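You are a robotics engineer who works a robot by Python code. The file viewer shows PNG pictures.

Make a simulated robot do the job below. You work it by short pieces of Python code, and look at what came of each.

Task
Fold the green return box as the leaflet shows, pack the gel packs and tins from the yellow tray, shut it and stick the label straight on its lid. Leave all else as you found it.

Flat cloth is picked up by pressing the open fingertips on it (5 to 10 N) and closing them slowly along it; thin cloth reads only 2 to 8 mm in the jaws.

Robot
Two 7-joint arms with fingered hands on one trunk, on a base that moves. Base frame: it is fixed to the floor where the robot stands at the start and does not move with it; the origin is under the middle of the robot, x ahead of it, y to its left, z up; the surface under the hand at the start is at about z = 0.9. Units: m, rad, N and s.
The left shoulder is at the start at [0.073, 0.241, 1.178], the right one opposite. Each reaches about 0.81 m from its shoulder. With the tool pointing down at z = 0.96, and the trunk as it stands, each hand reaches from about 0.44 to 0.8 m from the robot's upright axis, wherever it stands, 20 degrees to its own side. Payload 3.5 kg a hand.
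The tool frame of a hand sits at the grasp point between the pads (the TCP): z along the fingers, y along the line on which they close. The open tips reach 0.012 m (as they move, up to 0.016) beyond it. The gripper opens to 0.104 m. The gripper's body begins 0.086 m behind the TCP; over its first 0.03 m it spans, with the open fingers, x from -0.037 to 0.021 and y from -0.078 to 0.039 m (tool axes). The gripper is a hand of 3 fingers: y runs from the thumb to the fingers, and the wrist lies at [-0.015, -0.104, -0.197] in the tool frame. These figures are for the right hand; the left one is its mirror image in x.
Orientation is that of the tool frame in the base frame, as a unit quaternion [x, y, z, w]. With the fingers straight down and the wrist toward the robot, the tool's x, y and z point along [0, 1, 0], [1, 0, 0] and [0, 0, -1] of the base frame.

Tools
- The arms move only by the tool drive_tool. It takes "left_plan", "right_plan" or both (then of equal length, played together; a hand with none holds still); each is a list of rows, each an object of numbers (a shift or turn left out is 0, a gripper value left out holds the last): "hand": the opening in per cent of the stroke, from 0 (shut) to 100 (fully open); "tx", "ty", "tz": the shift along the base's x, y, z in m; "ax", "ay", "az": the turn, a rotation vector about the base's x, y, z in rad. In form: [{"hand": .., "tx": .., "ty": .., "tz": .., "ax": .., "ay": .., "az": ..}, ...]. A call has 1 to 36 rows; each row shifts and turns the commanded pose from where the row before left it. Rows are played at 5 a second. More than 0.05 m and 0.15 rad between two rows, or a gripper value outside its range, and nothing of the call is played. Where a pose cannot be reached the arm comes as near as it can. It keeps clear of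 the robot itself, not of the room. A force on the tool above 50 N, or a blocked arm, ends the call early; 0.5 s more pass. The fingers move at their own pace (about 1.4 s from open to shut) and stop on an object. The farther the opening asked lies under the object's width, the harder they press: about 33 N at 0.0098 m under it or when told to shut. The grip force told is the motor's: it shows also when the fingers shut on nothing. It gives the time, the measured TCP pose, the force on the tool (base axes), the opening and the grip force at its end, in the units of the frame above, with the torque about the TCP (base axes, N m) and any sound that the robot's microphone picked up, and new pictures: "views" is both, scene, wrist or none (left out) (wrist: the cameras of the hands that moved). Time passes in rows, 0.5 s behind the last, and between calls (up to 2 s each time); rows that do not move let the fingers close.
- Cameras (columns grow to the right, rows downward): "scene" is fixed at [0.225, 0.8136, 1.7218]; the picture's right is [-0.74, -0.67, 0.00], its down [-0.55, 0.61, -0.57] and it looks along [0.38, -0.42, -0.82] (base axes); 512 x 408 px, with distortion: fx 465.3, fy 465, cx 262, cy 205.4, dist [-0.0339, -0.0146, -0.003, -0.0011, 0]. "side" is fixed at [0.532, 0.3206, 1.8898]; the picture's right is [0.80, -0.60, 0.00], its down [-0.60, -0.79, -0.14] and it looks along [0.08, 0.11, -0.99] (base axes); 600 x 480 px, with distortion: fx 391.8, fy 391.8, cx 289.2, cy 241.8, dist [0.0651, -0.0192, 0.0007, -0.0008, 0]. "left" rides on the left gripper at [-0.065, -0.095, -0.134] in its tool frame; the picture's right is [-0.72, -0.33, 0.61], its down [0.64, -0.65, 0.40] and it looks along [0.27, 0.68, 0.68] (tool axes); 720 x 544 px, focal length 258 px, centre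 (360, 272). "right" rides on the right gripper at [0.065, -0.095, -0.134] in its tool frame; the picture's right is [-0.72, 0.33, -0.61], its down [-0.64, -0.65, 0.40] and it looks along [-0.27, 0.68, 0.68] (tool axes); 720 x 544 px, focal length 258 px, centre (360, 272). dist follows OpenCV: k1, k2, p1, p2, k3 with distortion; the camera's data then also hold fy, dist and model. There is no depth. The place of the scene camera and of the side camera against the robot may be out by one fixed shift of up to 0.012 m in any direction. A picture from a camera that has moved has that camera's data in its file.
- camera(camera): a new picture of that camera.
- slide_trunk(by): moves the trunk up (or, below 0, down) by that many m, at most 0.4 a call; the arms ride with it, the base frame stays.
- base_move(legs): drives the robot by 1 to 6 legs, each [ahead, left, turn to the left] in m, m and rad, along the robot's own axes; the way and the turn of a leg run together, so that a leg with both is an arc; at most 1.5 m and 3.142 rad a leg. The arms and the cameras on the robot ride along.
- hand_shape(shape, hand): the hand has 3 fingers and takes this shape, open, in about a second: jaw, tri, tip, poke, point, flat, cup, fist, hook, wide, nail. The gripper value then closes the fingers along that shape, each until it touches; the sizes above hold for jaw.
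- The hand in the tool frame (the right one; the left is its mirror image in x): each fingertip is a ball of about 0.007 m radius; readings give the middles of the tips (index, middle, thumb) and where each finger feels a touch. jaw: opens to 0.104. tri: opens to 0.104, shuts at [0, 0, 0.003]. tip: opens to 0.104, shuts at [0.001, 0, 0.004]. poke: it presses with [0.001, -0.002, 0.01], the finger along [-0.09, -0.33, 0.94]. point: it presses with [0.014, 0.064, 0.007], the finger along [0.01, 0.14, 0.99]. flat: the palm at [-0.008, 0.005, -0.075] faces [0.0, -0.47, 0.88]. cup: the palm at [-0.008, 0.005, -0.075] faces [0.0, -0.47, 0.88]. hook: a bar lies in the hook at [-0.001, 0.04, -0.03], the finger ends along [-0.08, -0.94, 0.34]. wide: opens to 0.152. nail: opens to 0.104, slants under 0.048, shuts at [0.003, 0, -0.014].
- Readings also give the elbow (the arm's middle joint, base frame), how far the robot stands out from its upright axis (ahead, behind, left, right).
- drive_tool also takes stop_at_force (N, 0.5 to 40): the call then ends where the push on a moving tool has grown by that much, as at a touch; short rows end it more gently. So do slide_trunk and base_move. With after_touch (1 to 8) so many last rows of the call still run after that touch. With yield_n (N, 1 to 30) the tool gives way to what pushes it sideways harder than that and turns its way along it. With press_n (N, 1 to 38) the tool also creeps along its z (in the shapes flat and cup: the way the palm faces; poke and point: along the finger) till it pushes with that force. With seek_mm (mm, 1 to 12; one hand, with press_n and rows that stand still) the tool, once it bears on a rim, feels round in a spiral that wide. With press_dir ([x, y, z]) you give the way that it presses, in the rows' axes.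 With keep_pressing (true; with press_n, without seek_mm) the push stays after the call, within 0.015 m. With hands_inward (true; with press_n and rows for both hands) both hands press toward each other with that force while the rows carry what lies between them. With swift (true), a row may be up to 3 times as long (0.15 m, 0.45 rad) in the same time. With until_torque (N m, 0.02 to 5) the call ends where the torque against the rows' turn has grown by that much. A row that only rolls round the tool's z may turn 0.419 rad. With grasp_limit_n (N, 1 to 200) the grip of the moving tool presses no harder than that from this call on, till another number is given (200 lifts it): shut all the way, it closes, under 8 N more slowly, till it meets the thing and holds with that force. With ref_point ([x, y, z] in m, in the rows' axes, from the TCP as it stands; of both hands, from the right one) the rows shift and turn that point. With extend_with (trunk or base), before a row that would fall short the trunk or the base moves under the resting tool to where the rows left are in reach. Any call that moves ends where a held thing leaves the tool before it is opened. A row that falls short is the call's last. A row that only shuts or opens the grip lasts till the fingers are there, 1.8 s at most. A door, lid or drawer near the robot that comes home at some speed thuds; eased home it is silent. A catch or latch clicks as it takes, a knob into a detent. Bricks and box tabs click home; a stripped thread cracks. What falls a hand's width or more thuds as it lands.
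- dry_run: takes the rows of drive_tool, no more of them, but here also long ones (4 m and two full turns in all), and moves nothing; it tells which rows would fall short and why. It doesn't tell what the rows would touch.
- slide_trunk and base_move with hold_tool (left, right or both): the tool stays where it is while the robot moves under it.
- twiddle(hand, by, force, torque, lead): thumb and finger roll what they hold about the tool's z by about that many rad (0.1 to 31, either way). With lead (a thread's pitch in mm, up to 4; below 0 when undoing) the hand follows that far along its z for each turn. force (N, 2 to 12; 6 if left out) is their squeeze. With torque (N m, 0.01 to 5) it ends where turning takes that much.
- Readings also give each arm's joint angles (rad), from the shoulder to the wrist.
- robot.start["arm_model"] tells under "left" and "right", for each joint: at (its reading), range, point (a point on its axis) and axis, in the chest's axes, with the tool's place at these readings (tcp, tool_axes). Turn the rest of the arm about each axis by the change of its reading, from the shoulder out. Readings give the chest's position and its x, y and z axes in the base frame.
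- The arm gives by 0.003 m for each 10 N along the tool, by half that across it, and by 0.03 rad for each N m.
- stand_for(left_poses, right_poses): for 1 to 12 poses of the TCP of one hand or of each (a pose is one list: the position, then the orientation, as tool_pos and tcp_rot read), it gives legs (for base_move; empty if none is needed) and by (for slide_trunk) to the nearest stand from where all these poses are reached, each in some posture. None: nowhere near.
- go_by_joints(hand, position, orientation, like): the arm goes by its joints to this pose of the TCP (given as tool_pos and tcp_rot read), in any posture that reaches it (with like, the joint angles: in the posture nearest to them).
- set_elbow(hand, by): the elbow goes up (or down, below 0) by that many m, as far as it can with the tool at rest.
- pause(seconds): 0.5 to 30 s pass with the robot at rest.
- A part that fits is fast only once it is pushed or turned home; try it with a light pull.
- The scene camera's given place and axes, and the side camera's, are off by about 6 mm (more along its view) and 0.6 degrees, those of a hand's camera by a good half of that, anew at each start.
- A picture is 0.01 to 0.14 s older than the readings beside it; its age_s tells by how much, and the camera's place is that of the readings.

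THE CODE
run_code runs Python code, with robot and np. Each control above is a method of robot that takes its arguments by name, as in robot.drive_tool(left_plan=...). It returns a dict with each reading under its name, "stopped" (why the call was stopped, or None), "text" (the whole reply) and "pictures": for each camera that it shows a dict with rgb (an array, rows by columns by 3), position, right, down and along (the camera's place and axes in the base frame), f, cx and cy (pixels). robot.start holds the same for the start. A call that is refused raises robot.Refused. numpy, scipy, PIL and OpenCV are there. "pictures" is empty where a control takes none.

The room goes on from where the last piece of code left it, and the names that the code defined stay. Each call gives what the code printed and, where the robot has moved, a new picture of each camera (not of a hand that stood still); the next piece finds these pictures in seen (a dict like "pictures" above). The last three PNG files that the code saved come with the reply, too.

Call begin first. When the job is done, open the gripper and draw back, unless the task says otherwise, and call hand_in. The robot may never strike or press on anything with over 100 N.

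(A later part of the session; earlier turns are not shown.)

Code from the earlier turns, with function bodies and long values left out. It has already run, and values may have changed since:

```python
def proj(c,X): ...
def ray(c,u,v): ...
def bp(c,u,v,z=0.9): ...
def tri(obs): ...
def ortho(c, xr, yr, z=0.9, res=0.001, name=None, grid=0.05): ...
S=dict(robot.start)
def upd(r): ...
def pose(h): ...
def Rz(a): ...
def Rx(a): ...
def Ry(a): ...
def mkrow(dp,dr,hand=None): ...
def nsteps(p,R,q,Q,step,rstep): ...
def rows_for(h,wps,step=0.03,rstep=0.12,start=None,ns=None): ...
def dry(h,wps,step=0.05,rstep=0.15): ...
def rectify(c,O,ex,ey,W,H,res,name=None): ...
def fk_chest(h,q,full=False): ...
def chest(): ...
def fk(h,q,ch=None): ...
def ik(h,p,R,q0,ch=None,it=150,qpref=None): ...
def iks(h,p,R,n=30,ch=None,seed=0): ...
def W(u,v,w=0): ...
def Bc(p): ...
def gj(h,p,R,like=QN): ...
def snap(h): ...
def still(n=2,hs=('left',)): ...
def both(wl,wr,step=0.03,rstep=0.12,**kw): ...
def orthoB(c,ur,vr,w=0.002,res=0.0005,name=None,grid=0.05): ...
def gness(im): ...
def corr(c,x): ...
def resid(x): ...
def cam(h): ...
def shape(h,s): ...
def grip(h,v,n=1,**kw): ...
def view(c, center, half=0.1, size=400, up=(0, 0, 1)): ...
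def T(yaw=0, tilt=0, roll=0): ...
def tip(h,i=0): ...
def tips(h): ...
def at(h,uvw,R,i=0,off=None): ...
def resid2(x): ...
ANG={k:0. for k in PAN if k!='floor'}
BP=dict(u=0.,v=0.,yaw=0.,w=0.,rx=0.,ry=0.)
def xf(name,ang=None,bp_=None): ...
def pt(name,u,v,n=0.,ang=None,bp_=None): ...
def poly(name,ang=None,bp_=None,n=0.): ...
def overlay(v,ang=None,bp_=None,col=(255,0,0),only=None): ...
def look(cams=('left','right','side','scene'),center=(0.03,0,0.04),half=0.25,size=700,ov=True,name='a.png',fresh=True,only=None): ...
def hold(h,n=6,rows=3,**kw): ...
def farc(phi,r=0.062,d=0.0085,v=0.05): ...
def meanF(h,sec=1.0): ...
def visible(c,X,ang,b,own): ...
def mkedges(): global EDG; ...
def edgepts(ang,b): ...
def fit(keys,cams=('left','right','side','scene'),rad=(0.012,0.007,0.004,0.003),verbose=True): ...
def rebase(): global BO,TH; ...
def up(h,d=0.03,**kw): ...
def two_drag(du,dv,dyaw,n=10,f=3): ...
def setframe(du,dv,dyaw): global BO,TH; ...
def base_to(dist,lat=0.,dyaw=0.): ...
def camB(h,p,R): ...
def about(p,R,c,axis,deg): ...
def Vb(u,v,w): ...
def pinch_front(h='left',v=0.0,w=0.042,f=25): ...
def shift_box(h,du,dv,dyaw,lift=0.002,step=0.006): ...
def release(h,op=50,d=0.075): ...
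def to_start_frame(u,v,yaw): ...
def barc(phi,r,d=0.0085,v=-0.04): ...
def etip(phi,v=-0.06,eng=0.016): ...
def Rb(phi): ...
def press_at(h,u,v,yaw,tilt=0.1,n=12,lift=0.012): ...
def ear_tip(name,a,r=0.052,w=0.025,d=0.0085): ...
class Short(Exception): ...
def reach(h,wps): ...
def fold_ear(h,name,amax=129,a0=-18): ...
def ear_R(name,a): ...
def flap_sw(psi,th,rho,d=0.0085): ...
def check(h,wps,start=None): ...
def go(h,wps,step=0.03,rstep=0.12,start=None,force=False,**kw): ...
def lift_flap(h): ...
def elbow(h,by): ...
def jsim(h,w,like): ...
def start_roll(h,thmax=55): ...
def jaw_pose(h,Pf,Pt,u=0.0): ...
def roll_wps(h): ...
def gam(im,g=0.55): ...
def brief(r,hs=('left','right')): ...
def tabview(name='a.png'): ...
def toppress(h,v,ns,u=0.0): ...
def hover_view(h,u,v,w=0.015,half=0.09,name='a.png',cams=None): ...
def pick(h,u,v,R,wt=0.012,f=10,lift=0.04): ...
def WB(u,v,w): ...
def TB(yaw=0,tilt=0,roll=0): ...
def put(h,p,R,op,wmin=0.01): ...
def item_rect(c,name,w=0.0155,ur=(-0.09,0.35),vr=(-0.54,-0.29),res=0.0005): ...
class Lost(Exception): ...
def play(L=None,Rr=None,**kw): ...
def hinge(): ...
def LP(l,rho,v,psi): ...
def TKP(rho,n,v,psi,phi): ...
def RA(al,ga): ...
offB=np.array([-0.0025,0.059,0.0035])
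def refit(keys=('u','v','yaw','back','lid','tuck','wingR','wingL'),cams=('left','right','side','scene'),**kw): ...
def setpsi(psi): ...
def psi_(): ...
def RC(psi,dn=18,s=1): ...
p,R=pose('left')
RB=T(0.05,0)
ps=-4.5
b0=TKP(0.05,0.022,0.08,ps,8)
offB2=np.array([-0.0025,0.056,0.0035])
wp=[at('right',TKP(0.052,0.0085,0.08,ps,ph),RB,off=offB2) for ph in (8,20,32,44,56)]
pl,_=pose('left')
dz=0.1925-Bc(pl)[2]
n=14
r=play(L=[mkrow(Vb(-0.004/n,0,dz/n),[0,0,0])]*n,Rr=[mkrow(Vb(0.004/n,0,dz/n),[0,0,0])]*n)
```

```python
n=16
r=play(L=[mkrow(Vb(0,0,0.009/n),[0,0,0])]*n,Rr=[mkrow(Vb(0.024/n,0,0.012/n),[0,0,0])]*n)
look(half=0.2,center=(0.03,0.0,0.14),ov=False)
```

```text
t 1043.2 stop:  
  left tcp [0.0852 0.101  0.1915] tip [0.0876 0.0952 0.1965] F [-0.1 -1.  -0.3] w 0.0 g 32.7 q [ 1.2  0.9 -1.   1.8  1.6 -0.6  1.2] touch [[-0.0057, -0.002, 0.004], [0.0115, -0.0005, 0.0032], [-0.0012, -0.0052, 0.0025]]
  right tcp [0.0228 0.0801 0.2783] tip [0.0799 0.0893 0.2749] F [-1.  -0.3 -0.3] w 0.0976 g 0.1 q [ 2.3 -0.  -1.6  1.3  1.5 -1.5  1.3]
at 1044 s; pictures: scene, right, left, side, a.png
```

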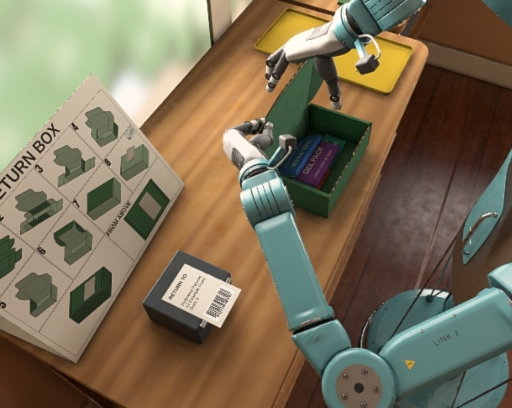

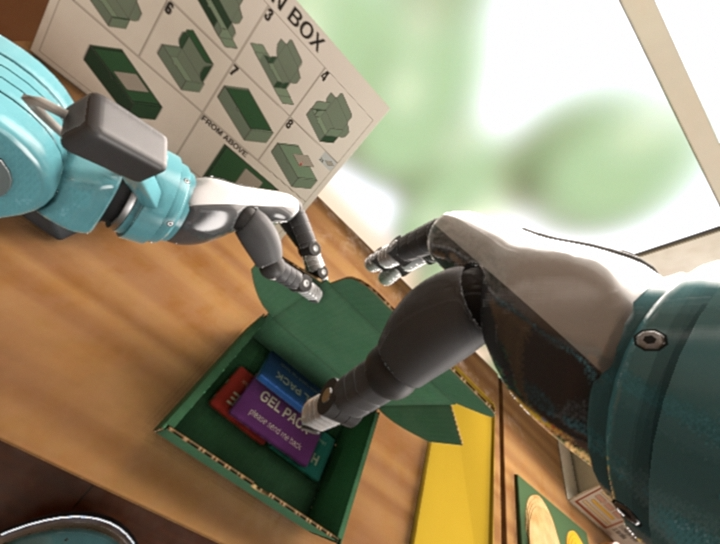

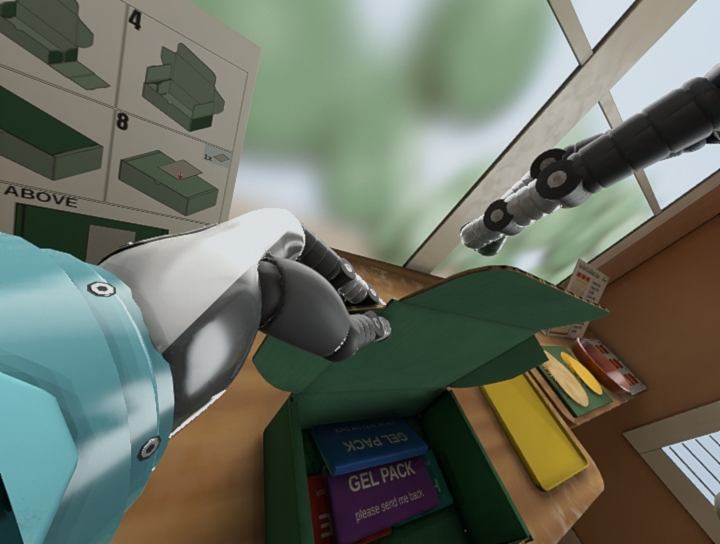

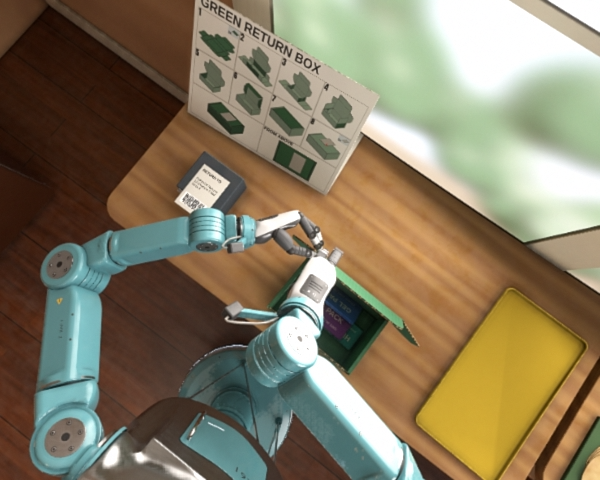

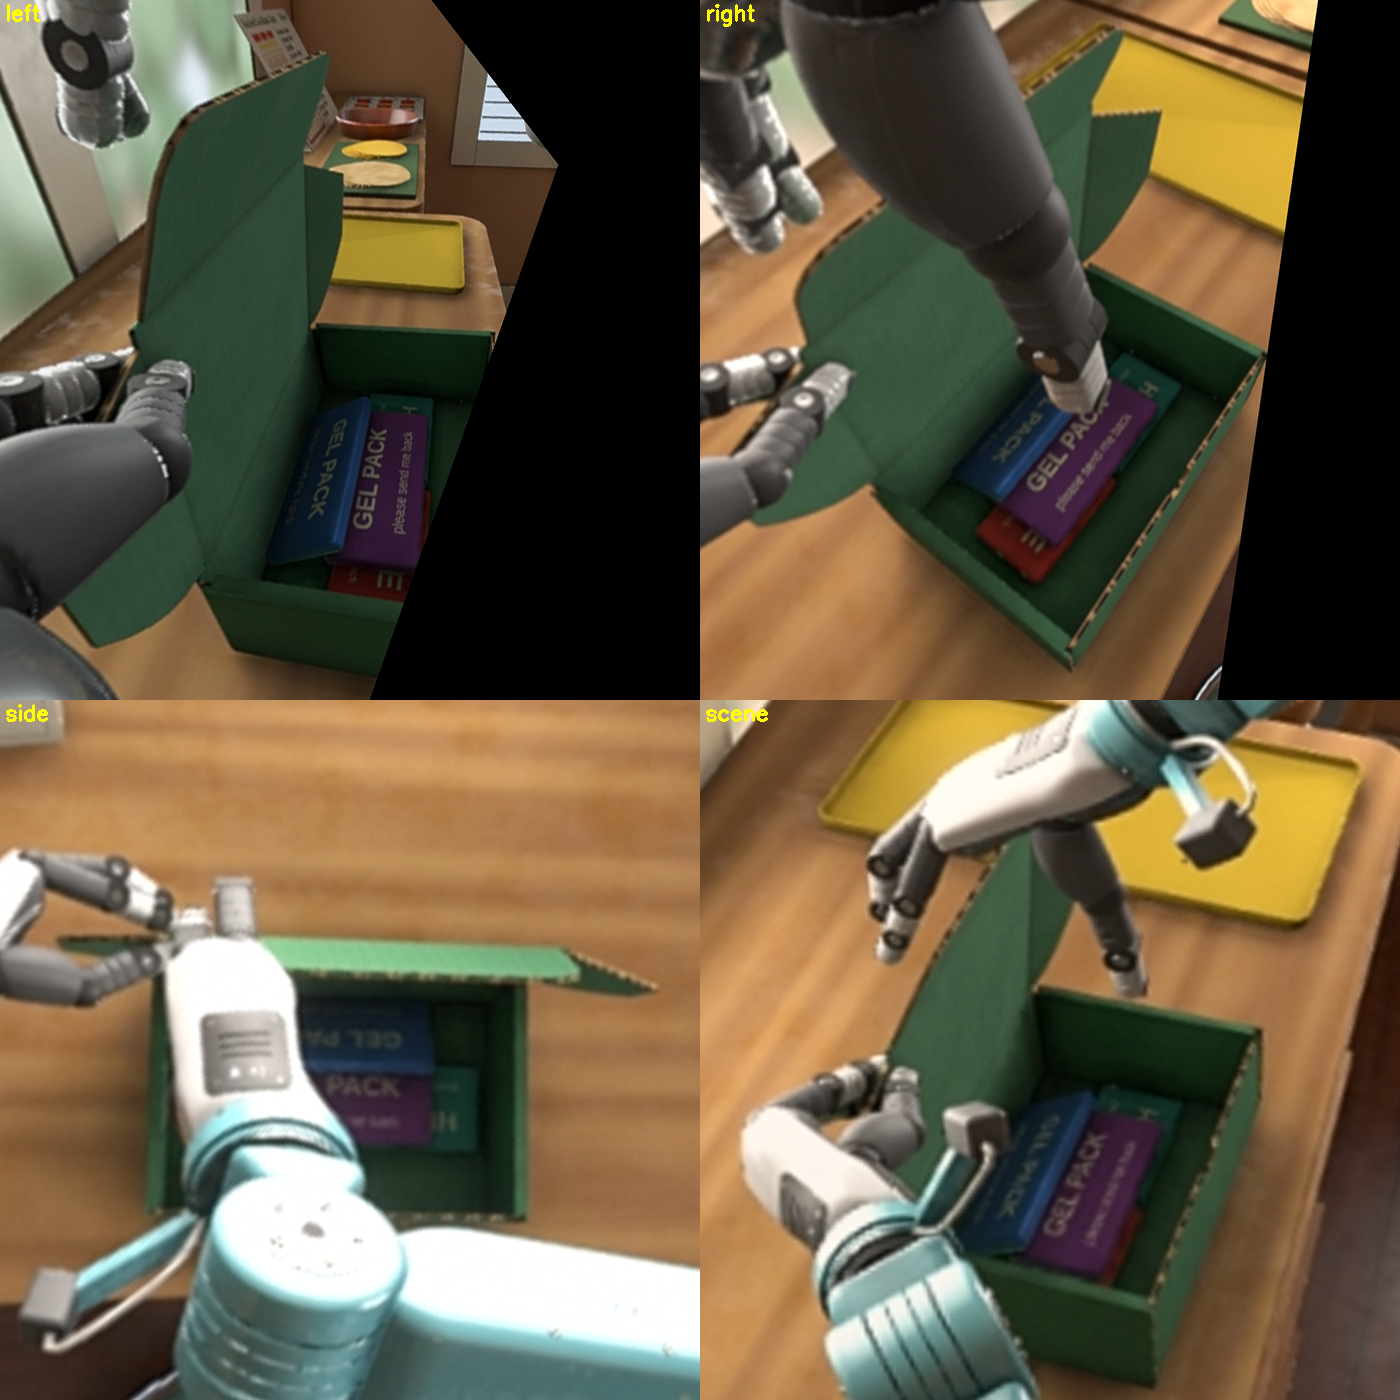

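```python
p,R=pose('right'); go('right',[(p+Vb(0.0,0,0.04),None),(W(-0.06,-0.2,0.32),T(0.5))],quiet=True)
p,R=pose('left'); go('left',[(p+Vb(-0.012,0,0),None)],step=0.003,quiet=True)
grip('left',34,2,grasp_limit_n=200)
p,R=pose('left'); go('left',[(p-R.apply([0,0,0.10])+Vb(-0.004,0,0),None)],step=0.015,stop_at_force=3)
still(2,('left','right'))
ANG.update(lid=5,tuck=22); BP.update(u=0,v=0,yaw=0,w=0,rx=0,ry=0)
refit(('u','v','yaw','lid','tuck'),rad=(0.02,0.012,0.007)); refit()
look(half=0.2,center=(0.03,0.0,0.14),fresh=False)
def RT(ab,s=-1,dn=0,beta=0):
    # side pinch on a panel that leans ab deg forward of upright; s=-1: right hand
    return RC(ab,dn,s)*Rx(np.radians(beta))
for ph in (22,50,80,107):
    Rq=RT(ph,-1,10); w=(W(*TKP(0.047,0,-0.083,0,ph))-Rq.apply([0,0,0.004]),Rq)
    q,e=ik('right',*w,[0.85,1.01,-1.0,2.0,1.69,-0.5,0.6]); print(ph,reach('right',[w]),q.round(2),round(e,4),'wrist',Bc(fk('right',q)[2][5]).round(3),'cam',Bc(w[0]+Rq.apply([0.065,-0.095,-0.134])).round(3))
```

```text
t 1056.0 stop:  
  left tcp [0.0724 0.1968 0.2229] tip [0.0977 0.1921 0.2256] F [ 0.7 -0.2 -0.8] w 0.0343 g 0.0 q [ 1.1  1.1 -0.8  1.7  1.9 -0.7  0.8]  
fit {'u': 0.0027, 'v': 0.0015, 'yaw': -0.0168, 'lid': 6.2, 'tuck': 27.3} n 1214 med 0.91
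psi 6.2
fit {'u': 0.0026, 'v': 0.0014, 'yaw': -0.0231, 'back': 85.1, 'lid': 13.2, 'tuck': 25.4, 'wingR': 16.8, 'wingL': 3.6} n 1248 med 0.55
psi 8.3
22 [0.372] [ 1.14  0.97 -0.96  1.96  1.52 -0.13  0.96] 0.0001 wrist [-0.042 -0.284  0.24 ] cam [-0.059 -0.208  0.307]
50 [0.386] [ 0.61  0.55 -0.31  1.9   2.08 -0.46 -0.37] 0.0001 wrist [-0.039 -0.284  0.18 ] cam [-0.085 -0.208  0.231]
80 [0.435] [ 0.57  0.26 -0.1   1.66  2.31 -0.95 -1.17] 0.0 wrist [-0.004 -0.284  0.126] cam [-0.07  -0.208  0.147]
107 [0.492] [ 0.71  0.18 -0.08  1.33  2.41 -1.38 -1.7 ] 0.0 wrist [ 0.046 -0.284  0.098] cam [-0.021 -0.208  0.087]
at 1059 s; pictures: scene, right, left, side, a.png
```

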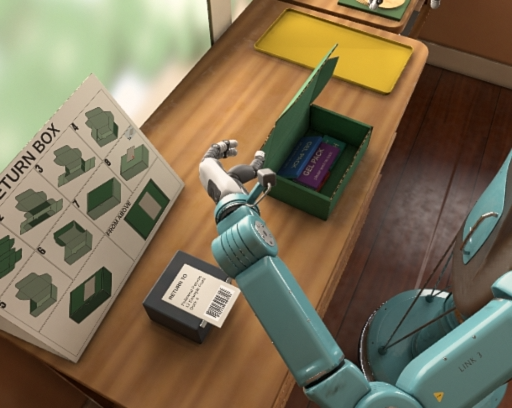

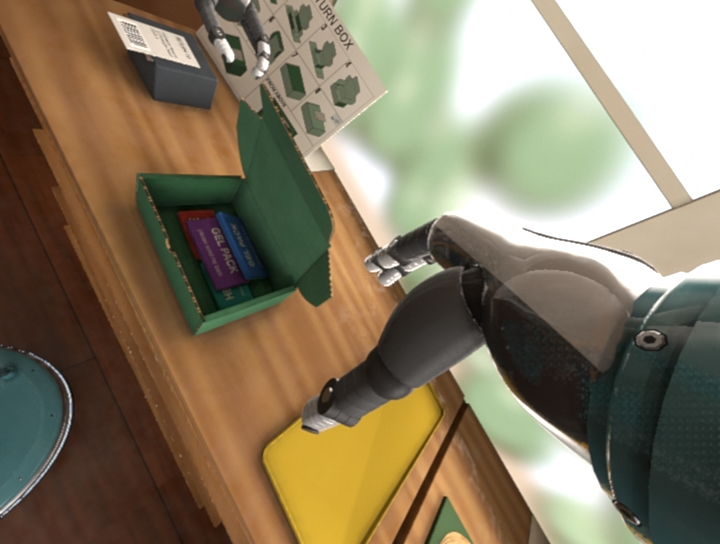

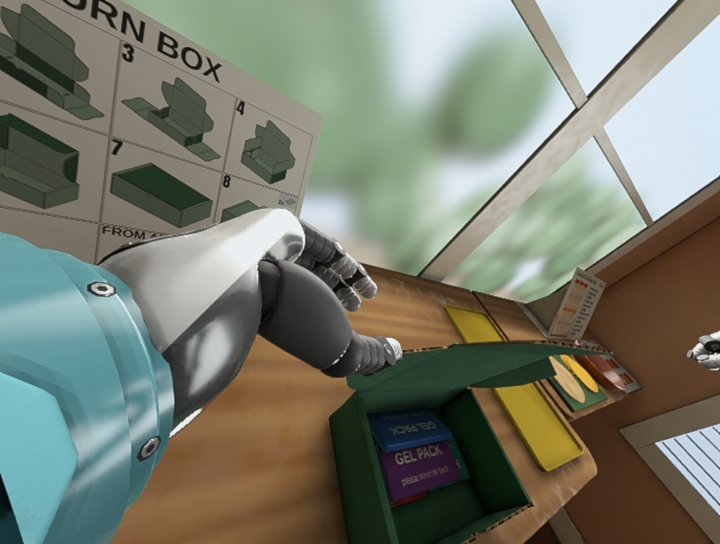

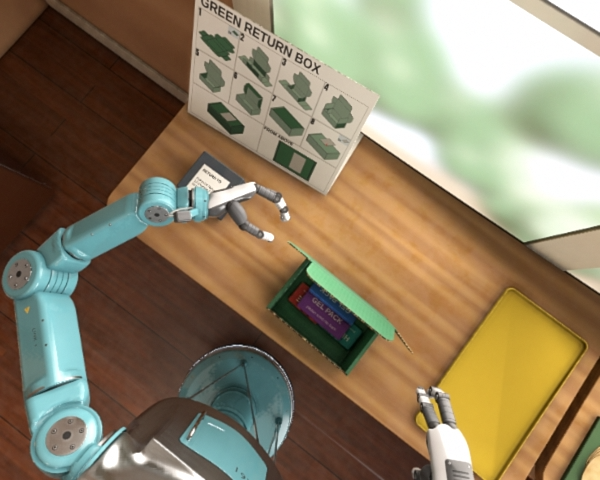

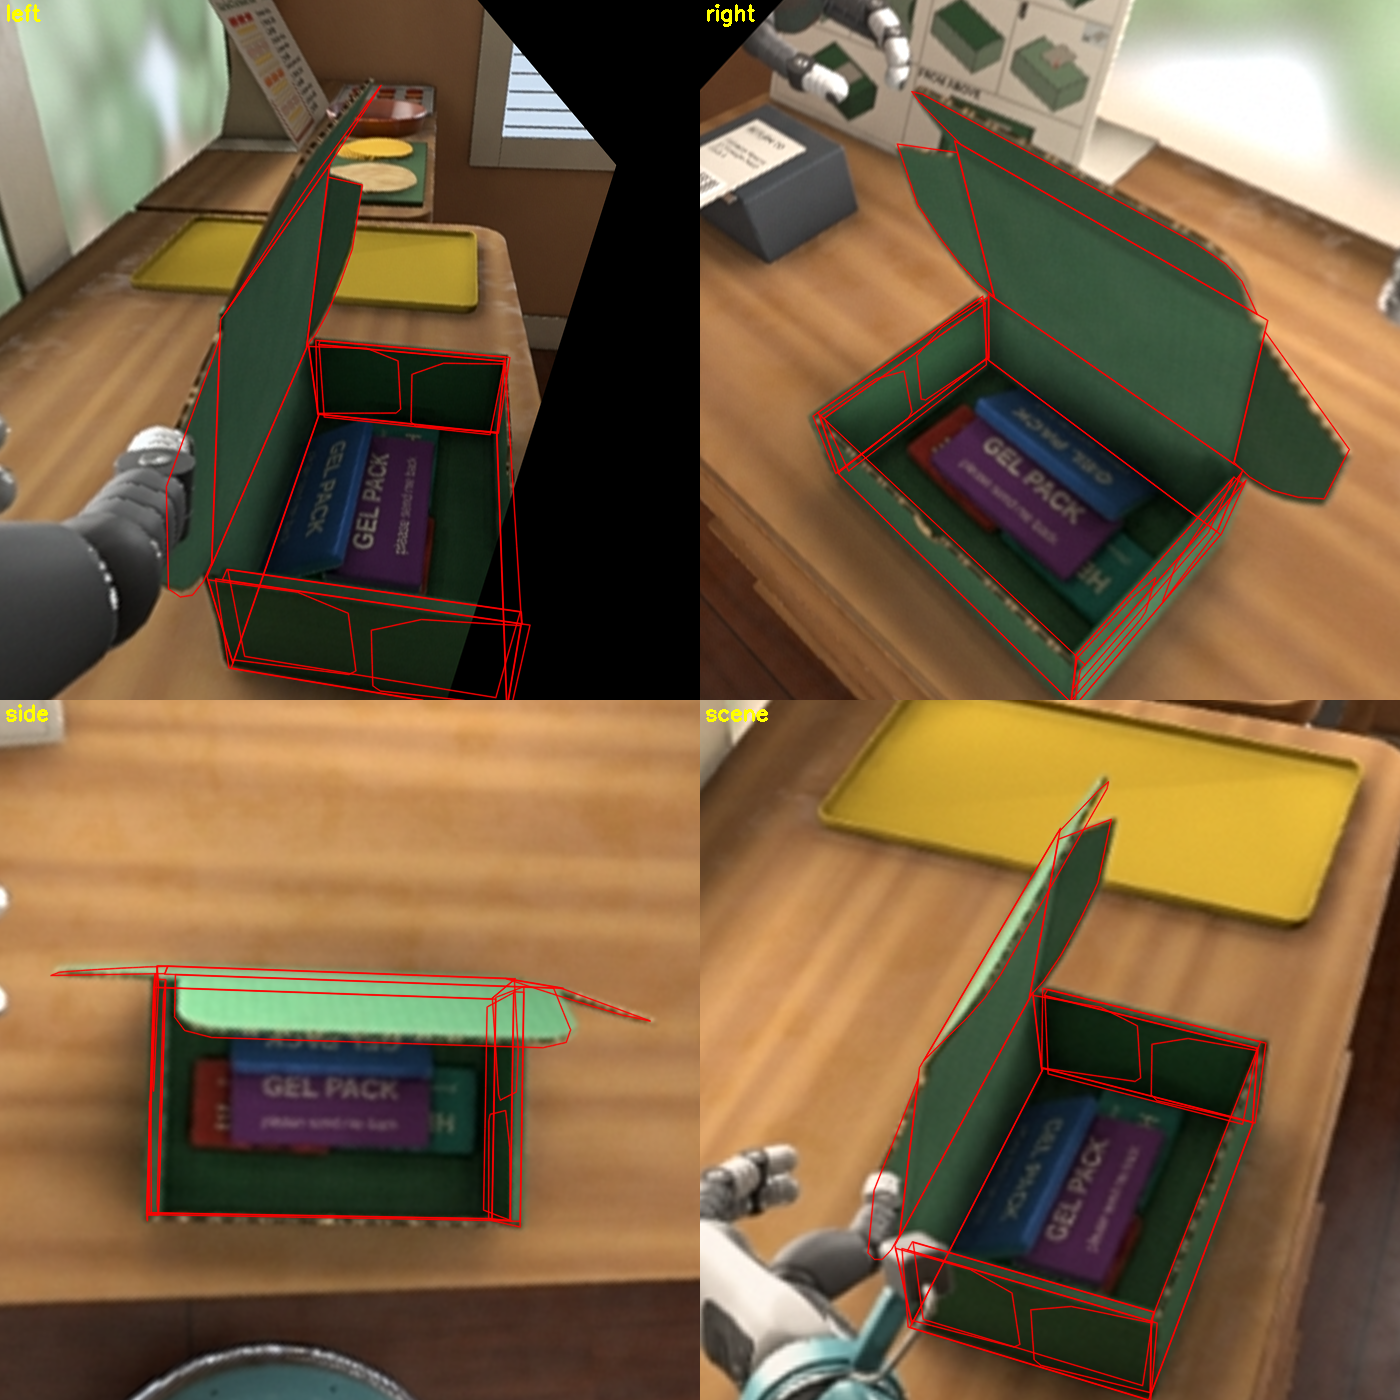

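```python
rebase()
def anchor(h,u,v,yaw,n=14,tilt=-0.05):
    s=1 if h=='left' else -1; Rh=T(-s*yaw,tilt)
    go(h,[(W(u-0.02,v+s*0.03,0.125),Rh,0),(W(u,v,0.10),Rh)],quiet=True)
    go(h,[(W(u,v,0.043),Rh)],step=0.015,stop_at_force=3,quiet=True)
    return hold(h,n,rows=5)
p,R=pose('left'); go('left',[(p+Vb(-0.09,0.01,0.0),None),(W(-0.05,0.15,0.15),T(-1.1,0),0)])
anchor('left',-0.014,0.02,1.05)
ps=psi_(); ph=ANG['tuck']
Rq=RT(ps+ph,-1,10); zc=Rq.apply([0,0,1]); pc=W(*TKP(0.048,0,-0.081,ps,ph))-zc*0.004; pre=pc-zc*0.075
dry('right',[(pre,Rq),(pc,Rq)])
go('right',[(pre+Vb(-0.02,-0.03,0.02),Rq,32),(pre,Rq)]); still(2,('right',))
go('right',[(pc,Rq)],step=0.012,stop_at_force=2)
print(Bc(S['right_elbow']))
refit(); look(half=0.18,center=(0.04,-0.02,0.17),fresh=False)
```

```text
box vs start [ 0.0031 -0.0073  0.    ] -0.006
t 1065.1 stop:  
  left tcp [-0.0514  0.1492  0.15  ] tip [-0.0569  0.1472  0.1472] F [0.5 0.1 0.2] w 0.0 g 33.4 q [ 1.4  0.9 -0.9  2.   1.6 -1.4 -0.1]  
t 1070.9 stop:  
  left tcp [-0.0142  0.0186  0.0351] tip [-0.0195  0.0169  0.0325] F [-0.7  0.9 14.5] w 0.0 g 32.8 q [ 1.3  0.5 -1.2  1.8  1.2 -1.2  0.1]  
every row is in reach
right fingertips at the last pose, as now bent (base frame): [[0.674, 0.172, 1.194], [0.684, 0.173, 1.18], [0.582, 0.146, 1.124]]
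t 1074.5 stop:  
  right tcp [ 0.0219 -0.1608  0.2693] tip [ 0.0389 -0.1556  0.2868] F [-0.3  0.2  0.9] w 0.0332 g 0.1 q [ 0.7  1.1 -0.5  2.   2.6 -0.2 -0.3]  
t 1079.3 stop:  
  right tcp [ 0.0331 -0.0859  0.2566] tip [ 0.0501 -0.0807  0.2741] F [ 0.5 -0.5  0.5] w 0.0332 g 0.1 q [ 1.   1.  -0.9  2.   2.5 -0.  -0.2]  
[-0.2449 -0.4901  0.1627]
fit {'u': -0.0014, 'v': -0.0022, 'yaw': -0.0089, 'back': 84.6, 'lid': 15.8, 'tuck': 14.2, 'wingR': 12.7, 'wingL': 1.2} n 902 med 0.51
psi 10.5
at 1079 s; pictures: scene, right, left, side, a.png
```

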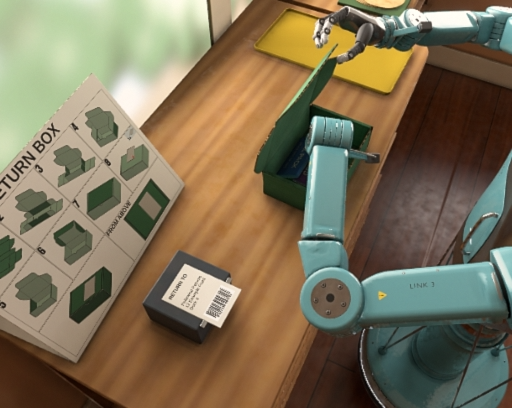

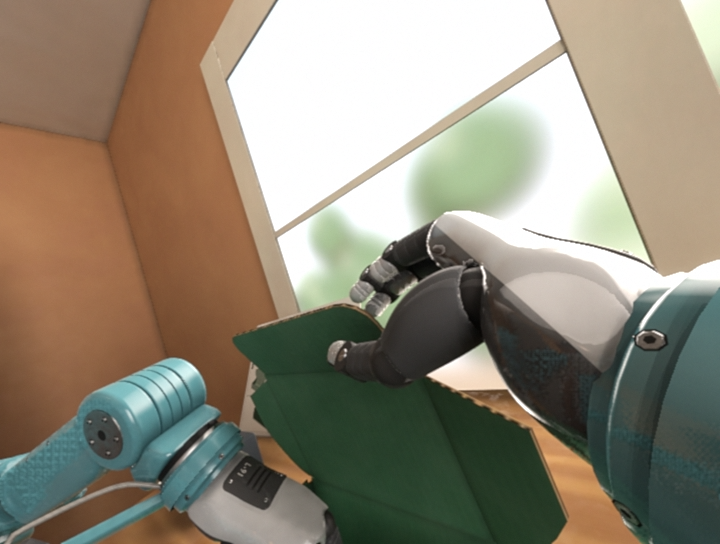

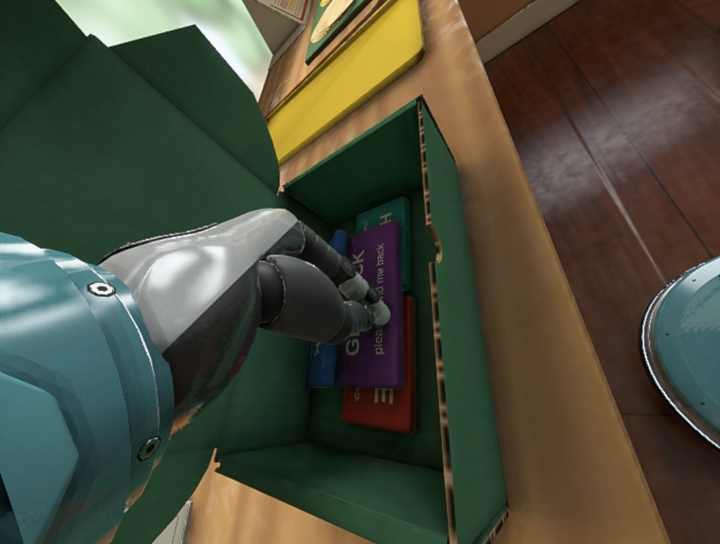

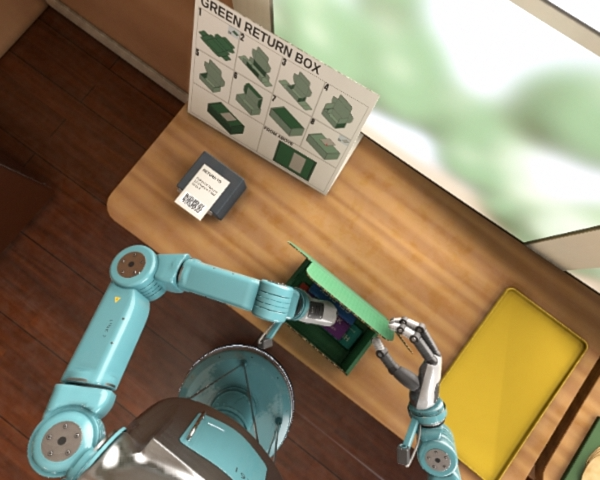

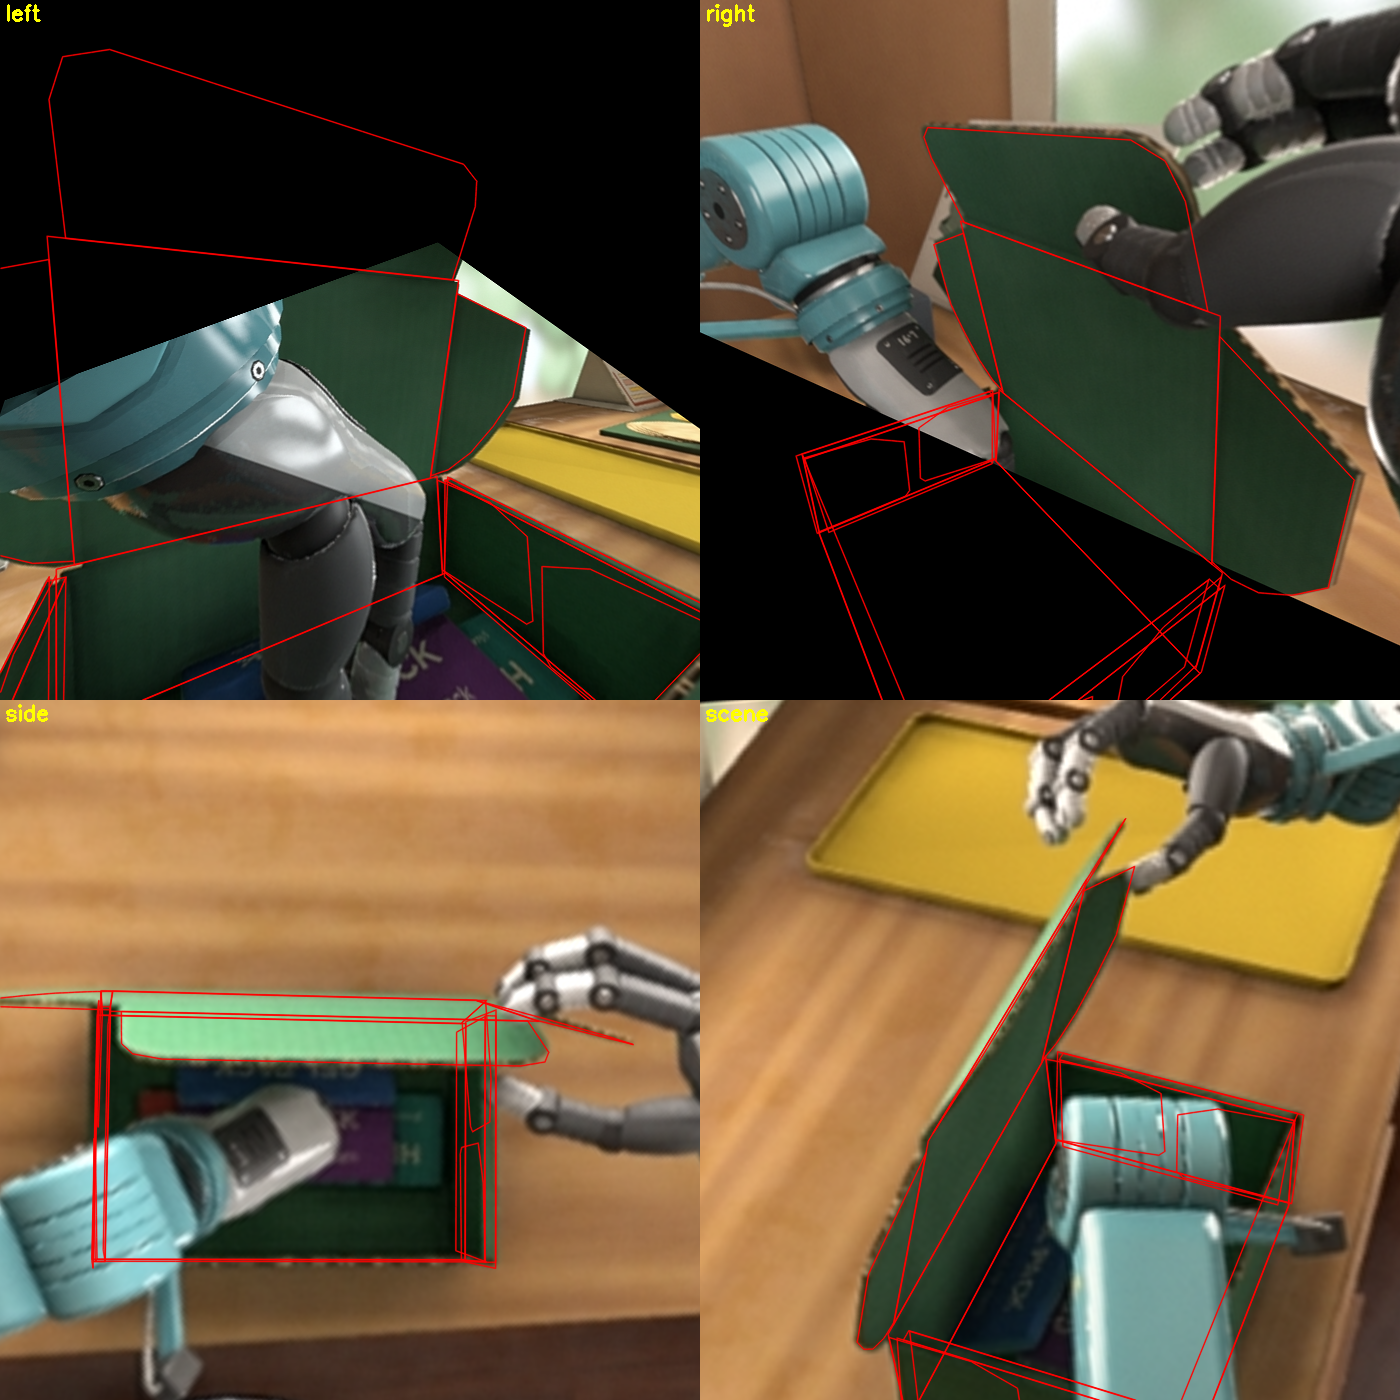

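```python
r=grip('right',0,2,grasp_limit_n=200); brief(r,['right'])
def tuckpose(ps,ph,lead,beta=0,rho=0.047):
    Rq=RT(ps+ph+lead,-1,10,beta); return (W(*TKP(rho,0,-0.083,ps,ph))-Rq.apply([0,0,0.004]),Rq)
wp=[tuckpose(8,30,4),tuckpose(6,40,6),tuckpose(4,50,6),tuckpose(3,62,4,2)]
dry('right',wp)
r=go('right',wp,step=0.004,rstep=0.05); brief(r,['left']); print(Bc(S['right_elbow']),S['right_wrist_torque'])
ANG['tuck']=58; setpsi(4)
refit(('u','v','yaw','back','lid','tuck'),rad=(0.015,0.01,0.006,0.004)); look(half=0.18,center=(0.04,-0.02,0.17),fresh=False)
```

```text
t 1081.4 stop:  
  right tcp [ 0.0334 -0.0842  0.2556] tip [ 0.0334 -0.081   0.2609] F [ 0.2  0.9 -0.3] w 0.0005 g 33.4 q [ 1.   1.  -0.9  2.   2.5  0.  -0.2] touch [[0.0059, 0.0006, 0.0034], [-0.0097, -0.0012, 0.0022], [0.0, -0.0033, 0.0017]]
every row is in reach
right fingertips at the last pose, as now bent (base frame): [[0.627, 0.159, 1.143], [0.639, 0.159, 1.137], [0.627, 0.156, 1.13]]
t 1084.6 stop:  
  right tcp [ 0.027  -0.0878  0.2422] tip [ 0.0235 -0.0821  0.2488] F [-3.3  5.7  8.1] w 0.0 g 32.6 q [ 0.6  0.4 -0.2  1.8  2.3 -0.7 -0.9] touch [[0.0069, 0.0019, 0.0032], [-0.0083, -0.0016, 0.0028], [0.0012, -0.0036, 0.0014]]
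t 1084.6 stop:  
  left tcp [-0.0142  0.0186  0.0351] tip [-0.0195  0.0169  0.0325] F [ 1.7 -2.  13.5] w 0.0 g 33.5 q [ 1.3  0.5 -1.2  1.8  1.2 -1.2  0.1]  
[-0.2629 -0.3653  0.0328] [0.11, 0.06, -0.02]
fit {'u': -0.0017, 'v': -0.0019, 'yaw': -0.0031, 'back': 89.0, 'lid': 4.1, 'tuck': 53.8} n 858 med 0.56
psi 3.1
at 1085 s; pictures: scene, right, side, a.png
```

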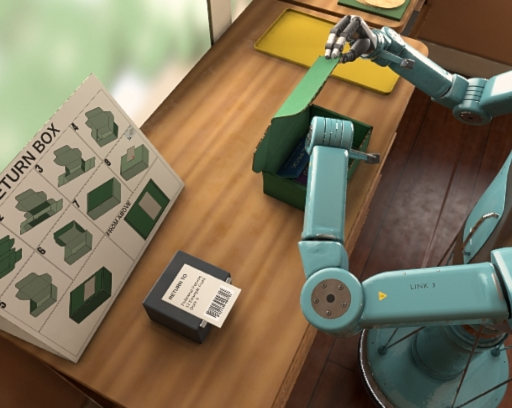

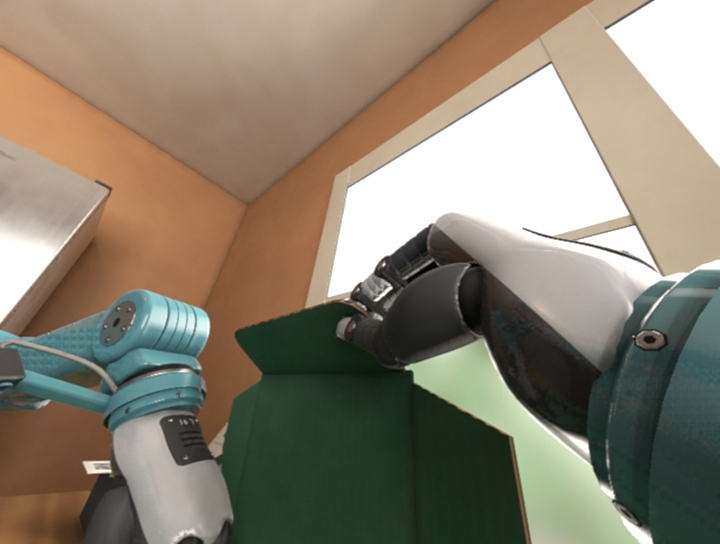

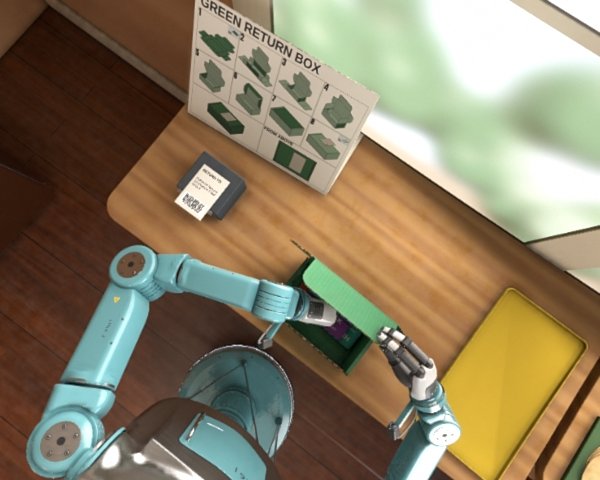

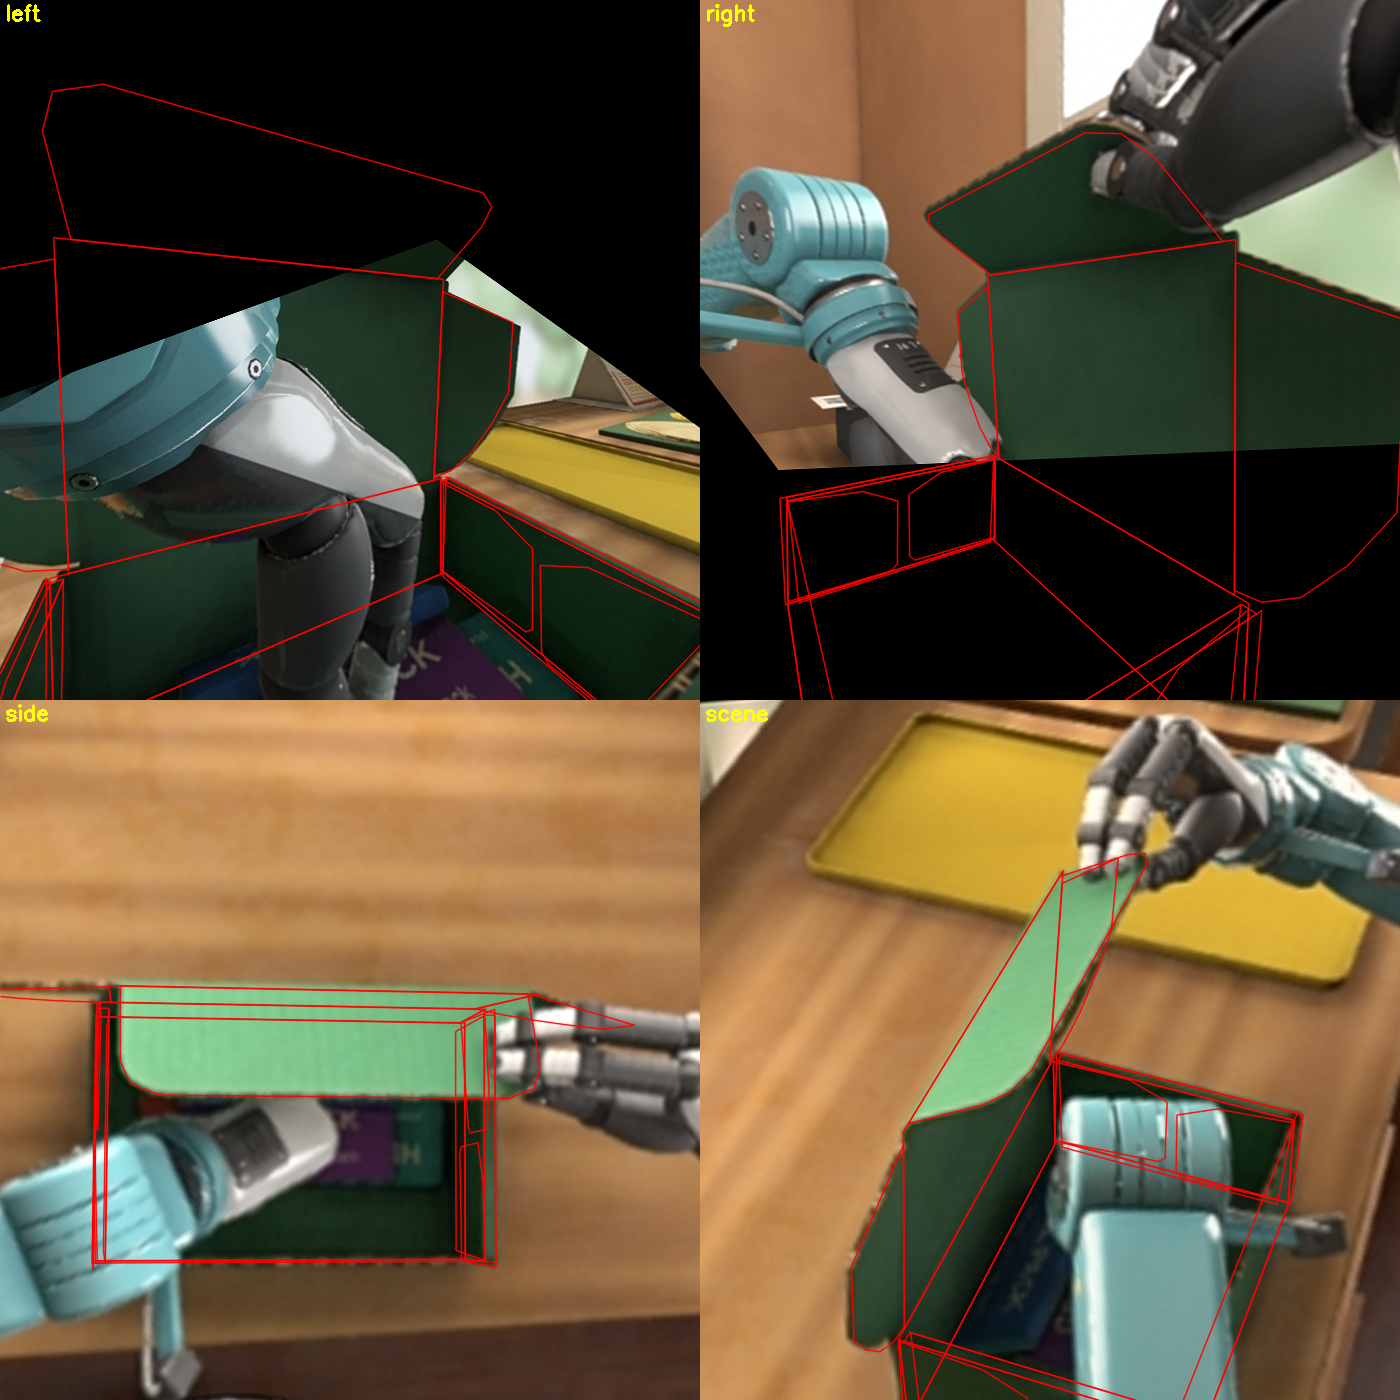

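```python
elbow('right',0.07)
ANG['back']=86.5
wp=[tuckpose(3,75,-2,4),tuckpose(2,88,-7,7),tuckpose(1,100,-11,9)]
wp=[(p+Vb(0,0.002,0),R) for p,R in wp]
dry('right',wp)
r=go('right',wp,step=0.004,rstep=0.05); brief(r,['left']); print(Bc(S['right_elbow']),S['right_wrist_torque'])
ANG['tuck']=98; setpsi(1)
refit(('u','v','yaw','back','lid','tuck'),rad=(0.015,0.01,0.006,0.004)); look(half=0.18,center=(0.04,-0.02,0.17),fresh=False)
```

```text
t 1085.6 stop:  ['right hand out of reach, approached as far as the arm can: row 1']
  right tcp [ 0.0268 -0.0878  0.2419] tip [ 0.0233 -0.0821  0.2485] F [-3.3  5.9  8.5] w 0.0 g 33.0 q [ 0.7  0.6 -0.5  1.8  2.8 -0.5 -1.3] touch [[0.0064, 0.0018, 0.0039], [-0.0083, -0.0016, 0.0041], [0.0008, -0.0035, 0.0024]]
  elbow [-0.2547 -0.4151  0.0721]
every row is in reach
right fingertips at the last pose, as now bent (base frame): [[0.625, 0.163, 1.109], [0.641, 0.164, 1.107], [0.629, 0.16, 1.097]]
t 1088.1 stop:  
  right tcp [ 0.0309 -0.0853  0.2108] tip [ 0.0243 -0.0816  0.212 ] F [-1.6  1.7 10. ] w 0.0 g 33.1 q [ 0.6  0.4 -0.3  1.6  2.5 -1.  -1.4] touch [[0.006, -0.0019, 0.0029], [-0.0144, 0.0038, 0.0094], [-0.0016, -0.0032, 0.0014]]
t 1088.1 stop:  
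  left tcp [-0.0142  0.0182  0.0351] tip [-0.0195  0.0165  0.0325] F [ 1.2  0.2 14.9] w 0.0 g 33.2 q [ 1.3  0.5 -1.2  1.8  1.2 -1.2  0.1]  
[-0.247  -0.3673  0.0463] [0.34, -0.23, -0.05]
fit {'u': -0.0021, 'v': -0.0019, 'yaw': -0.0003, 'back': 85.7, 'lid': 4.4, 'tuck': 99.3} n 865 med 0.53
psi 0.1
at 1088 s; pictures: scene, right, side, a.png
```

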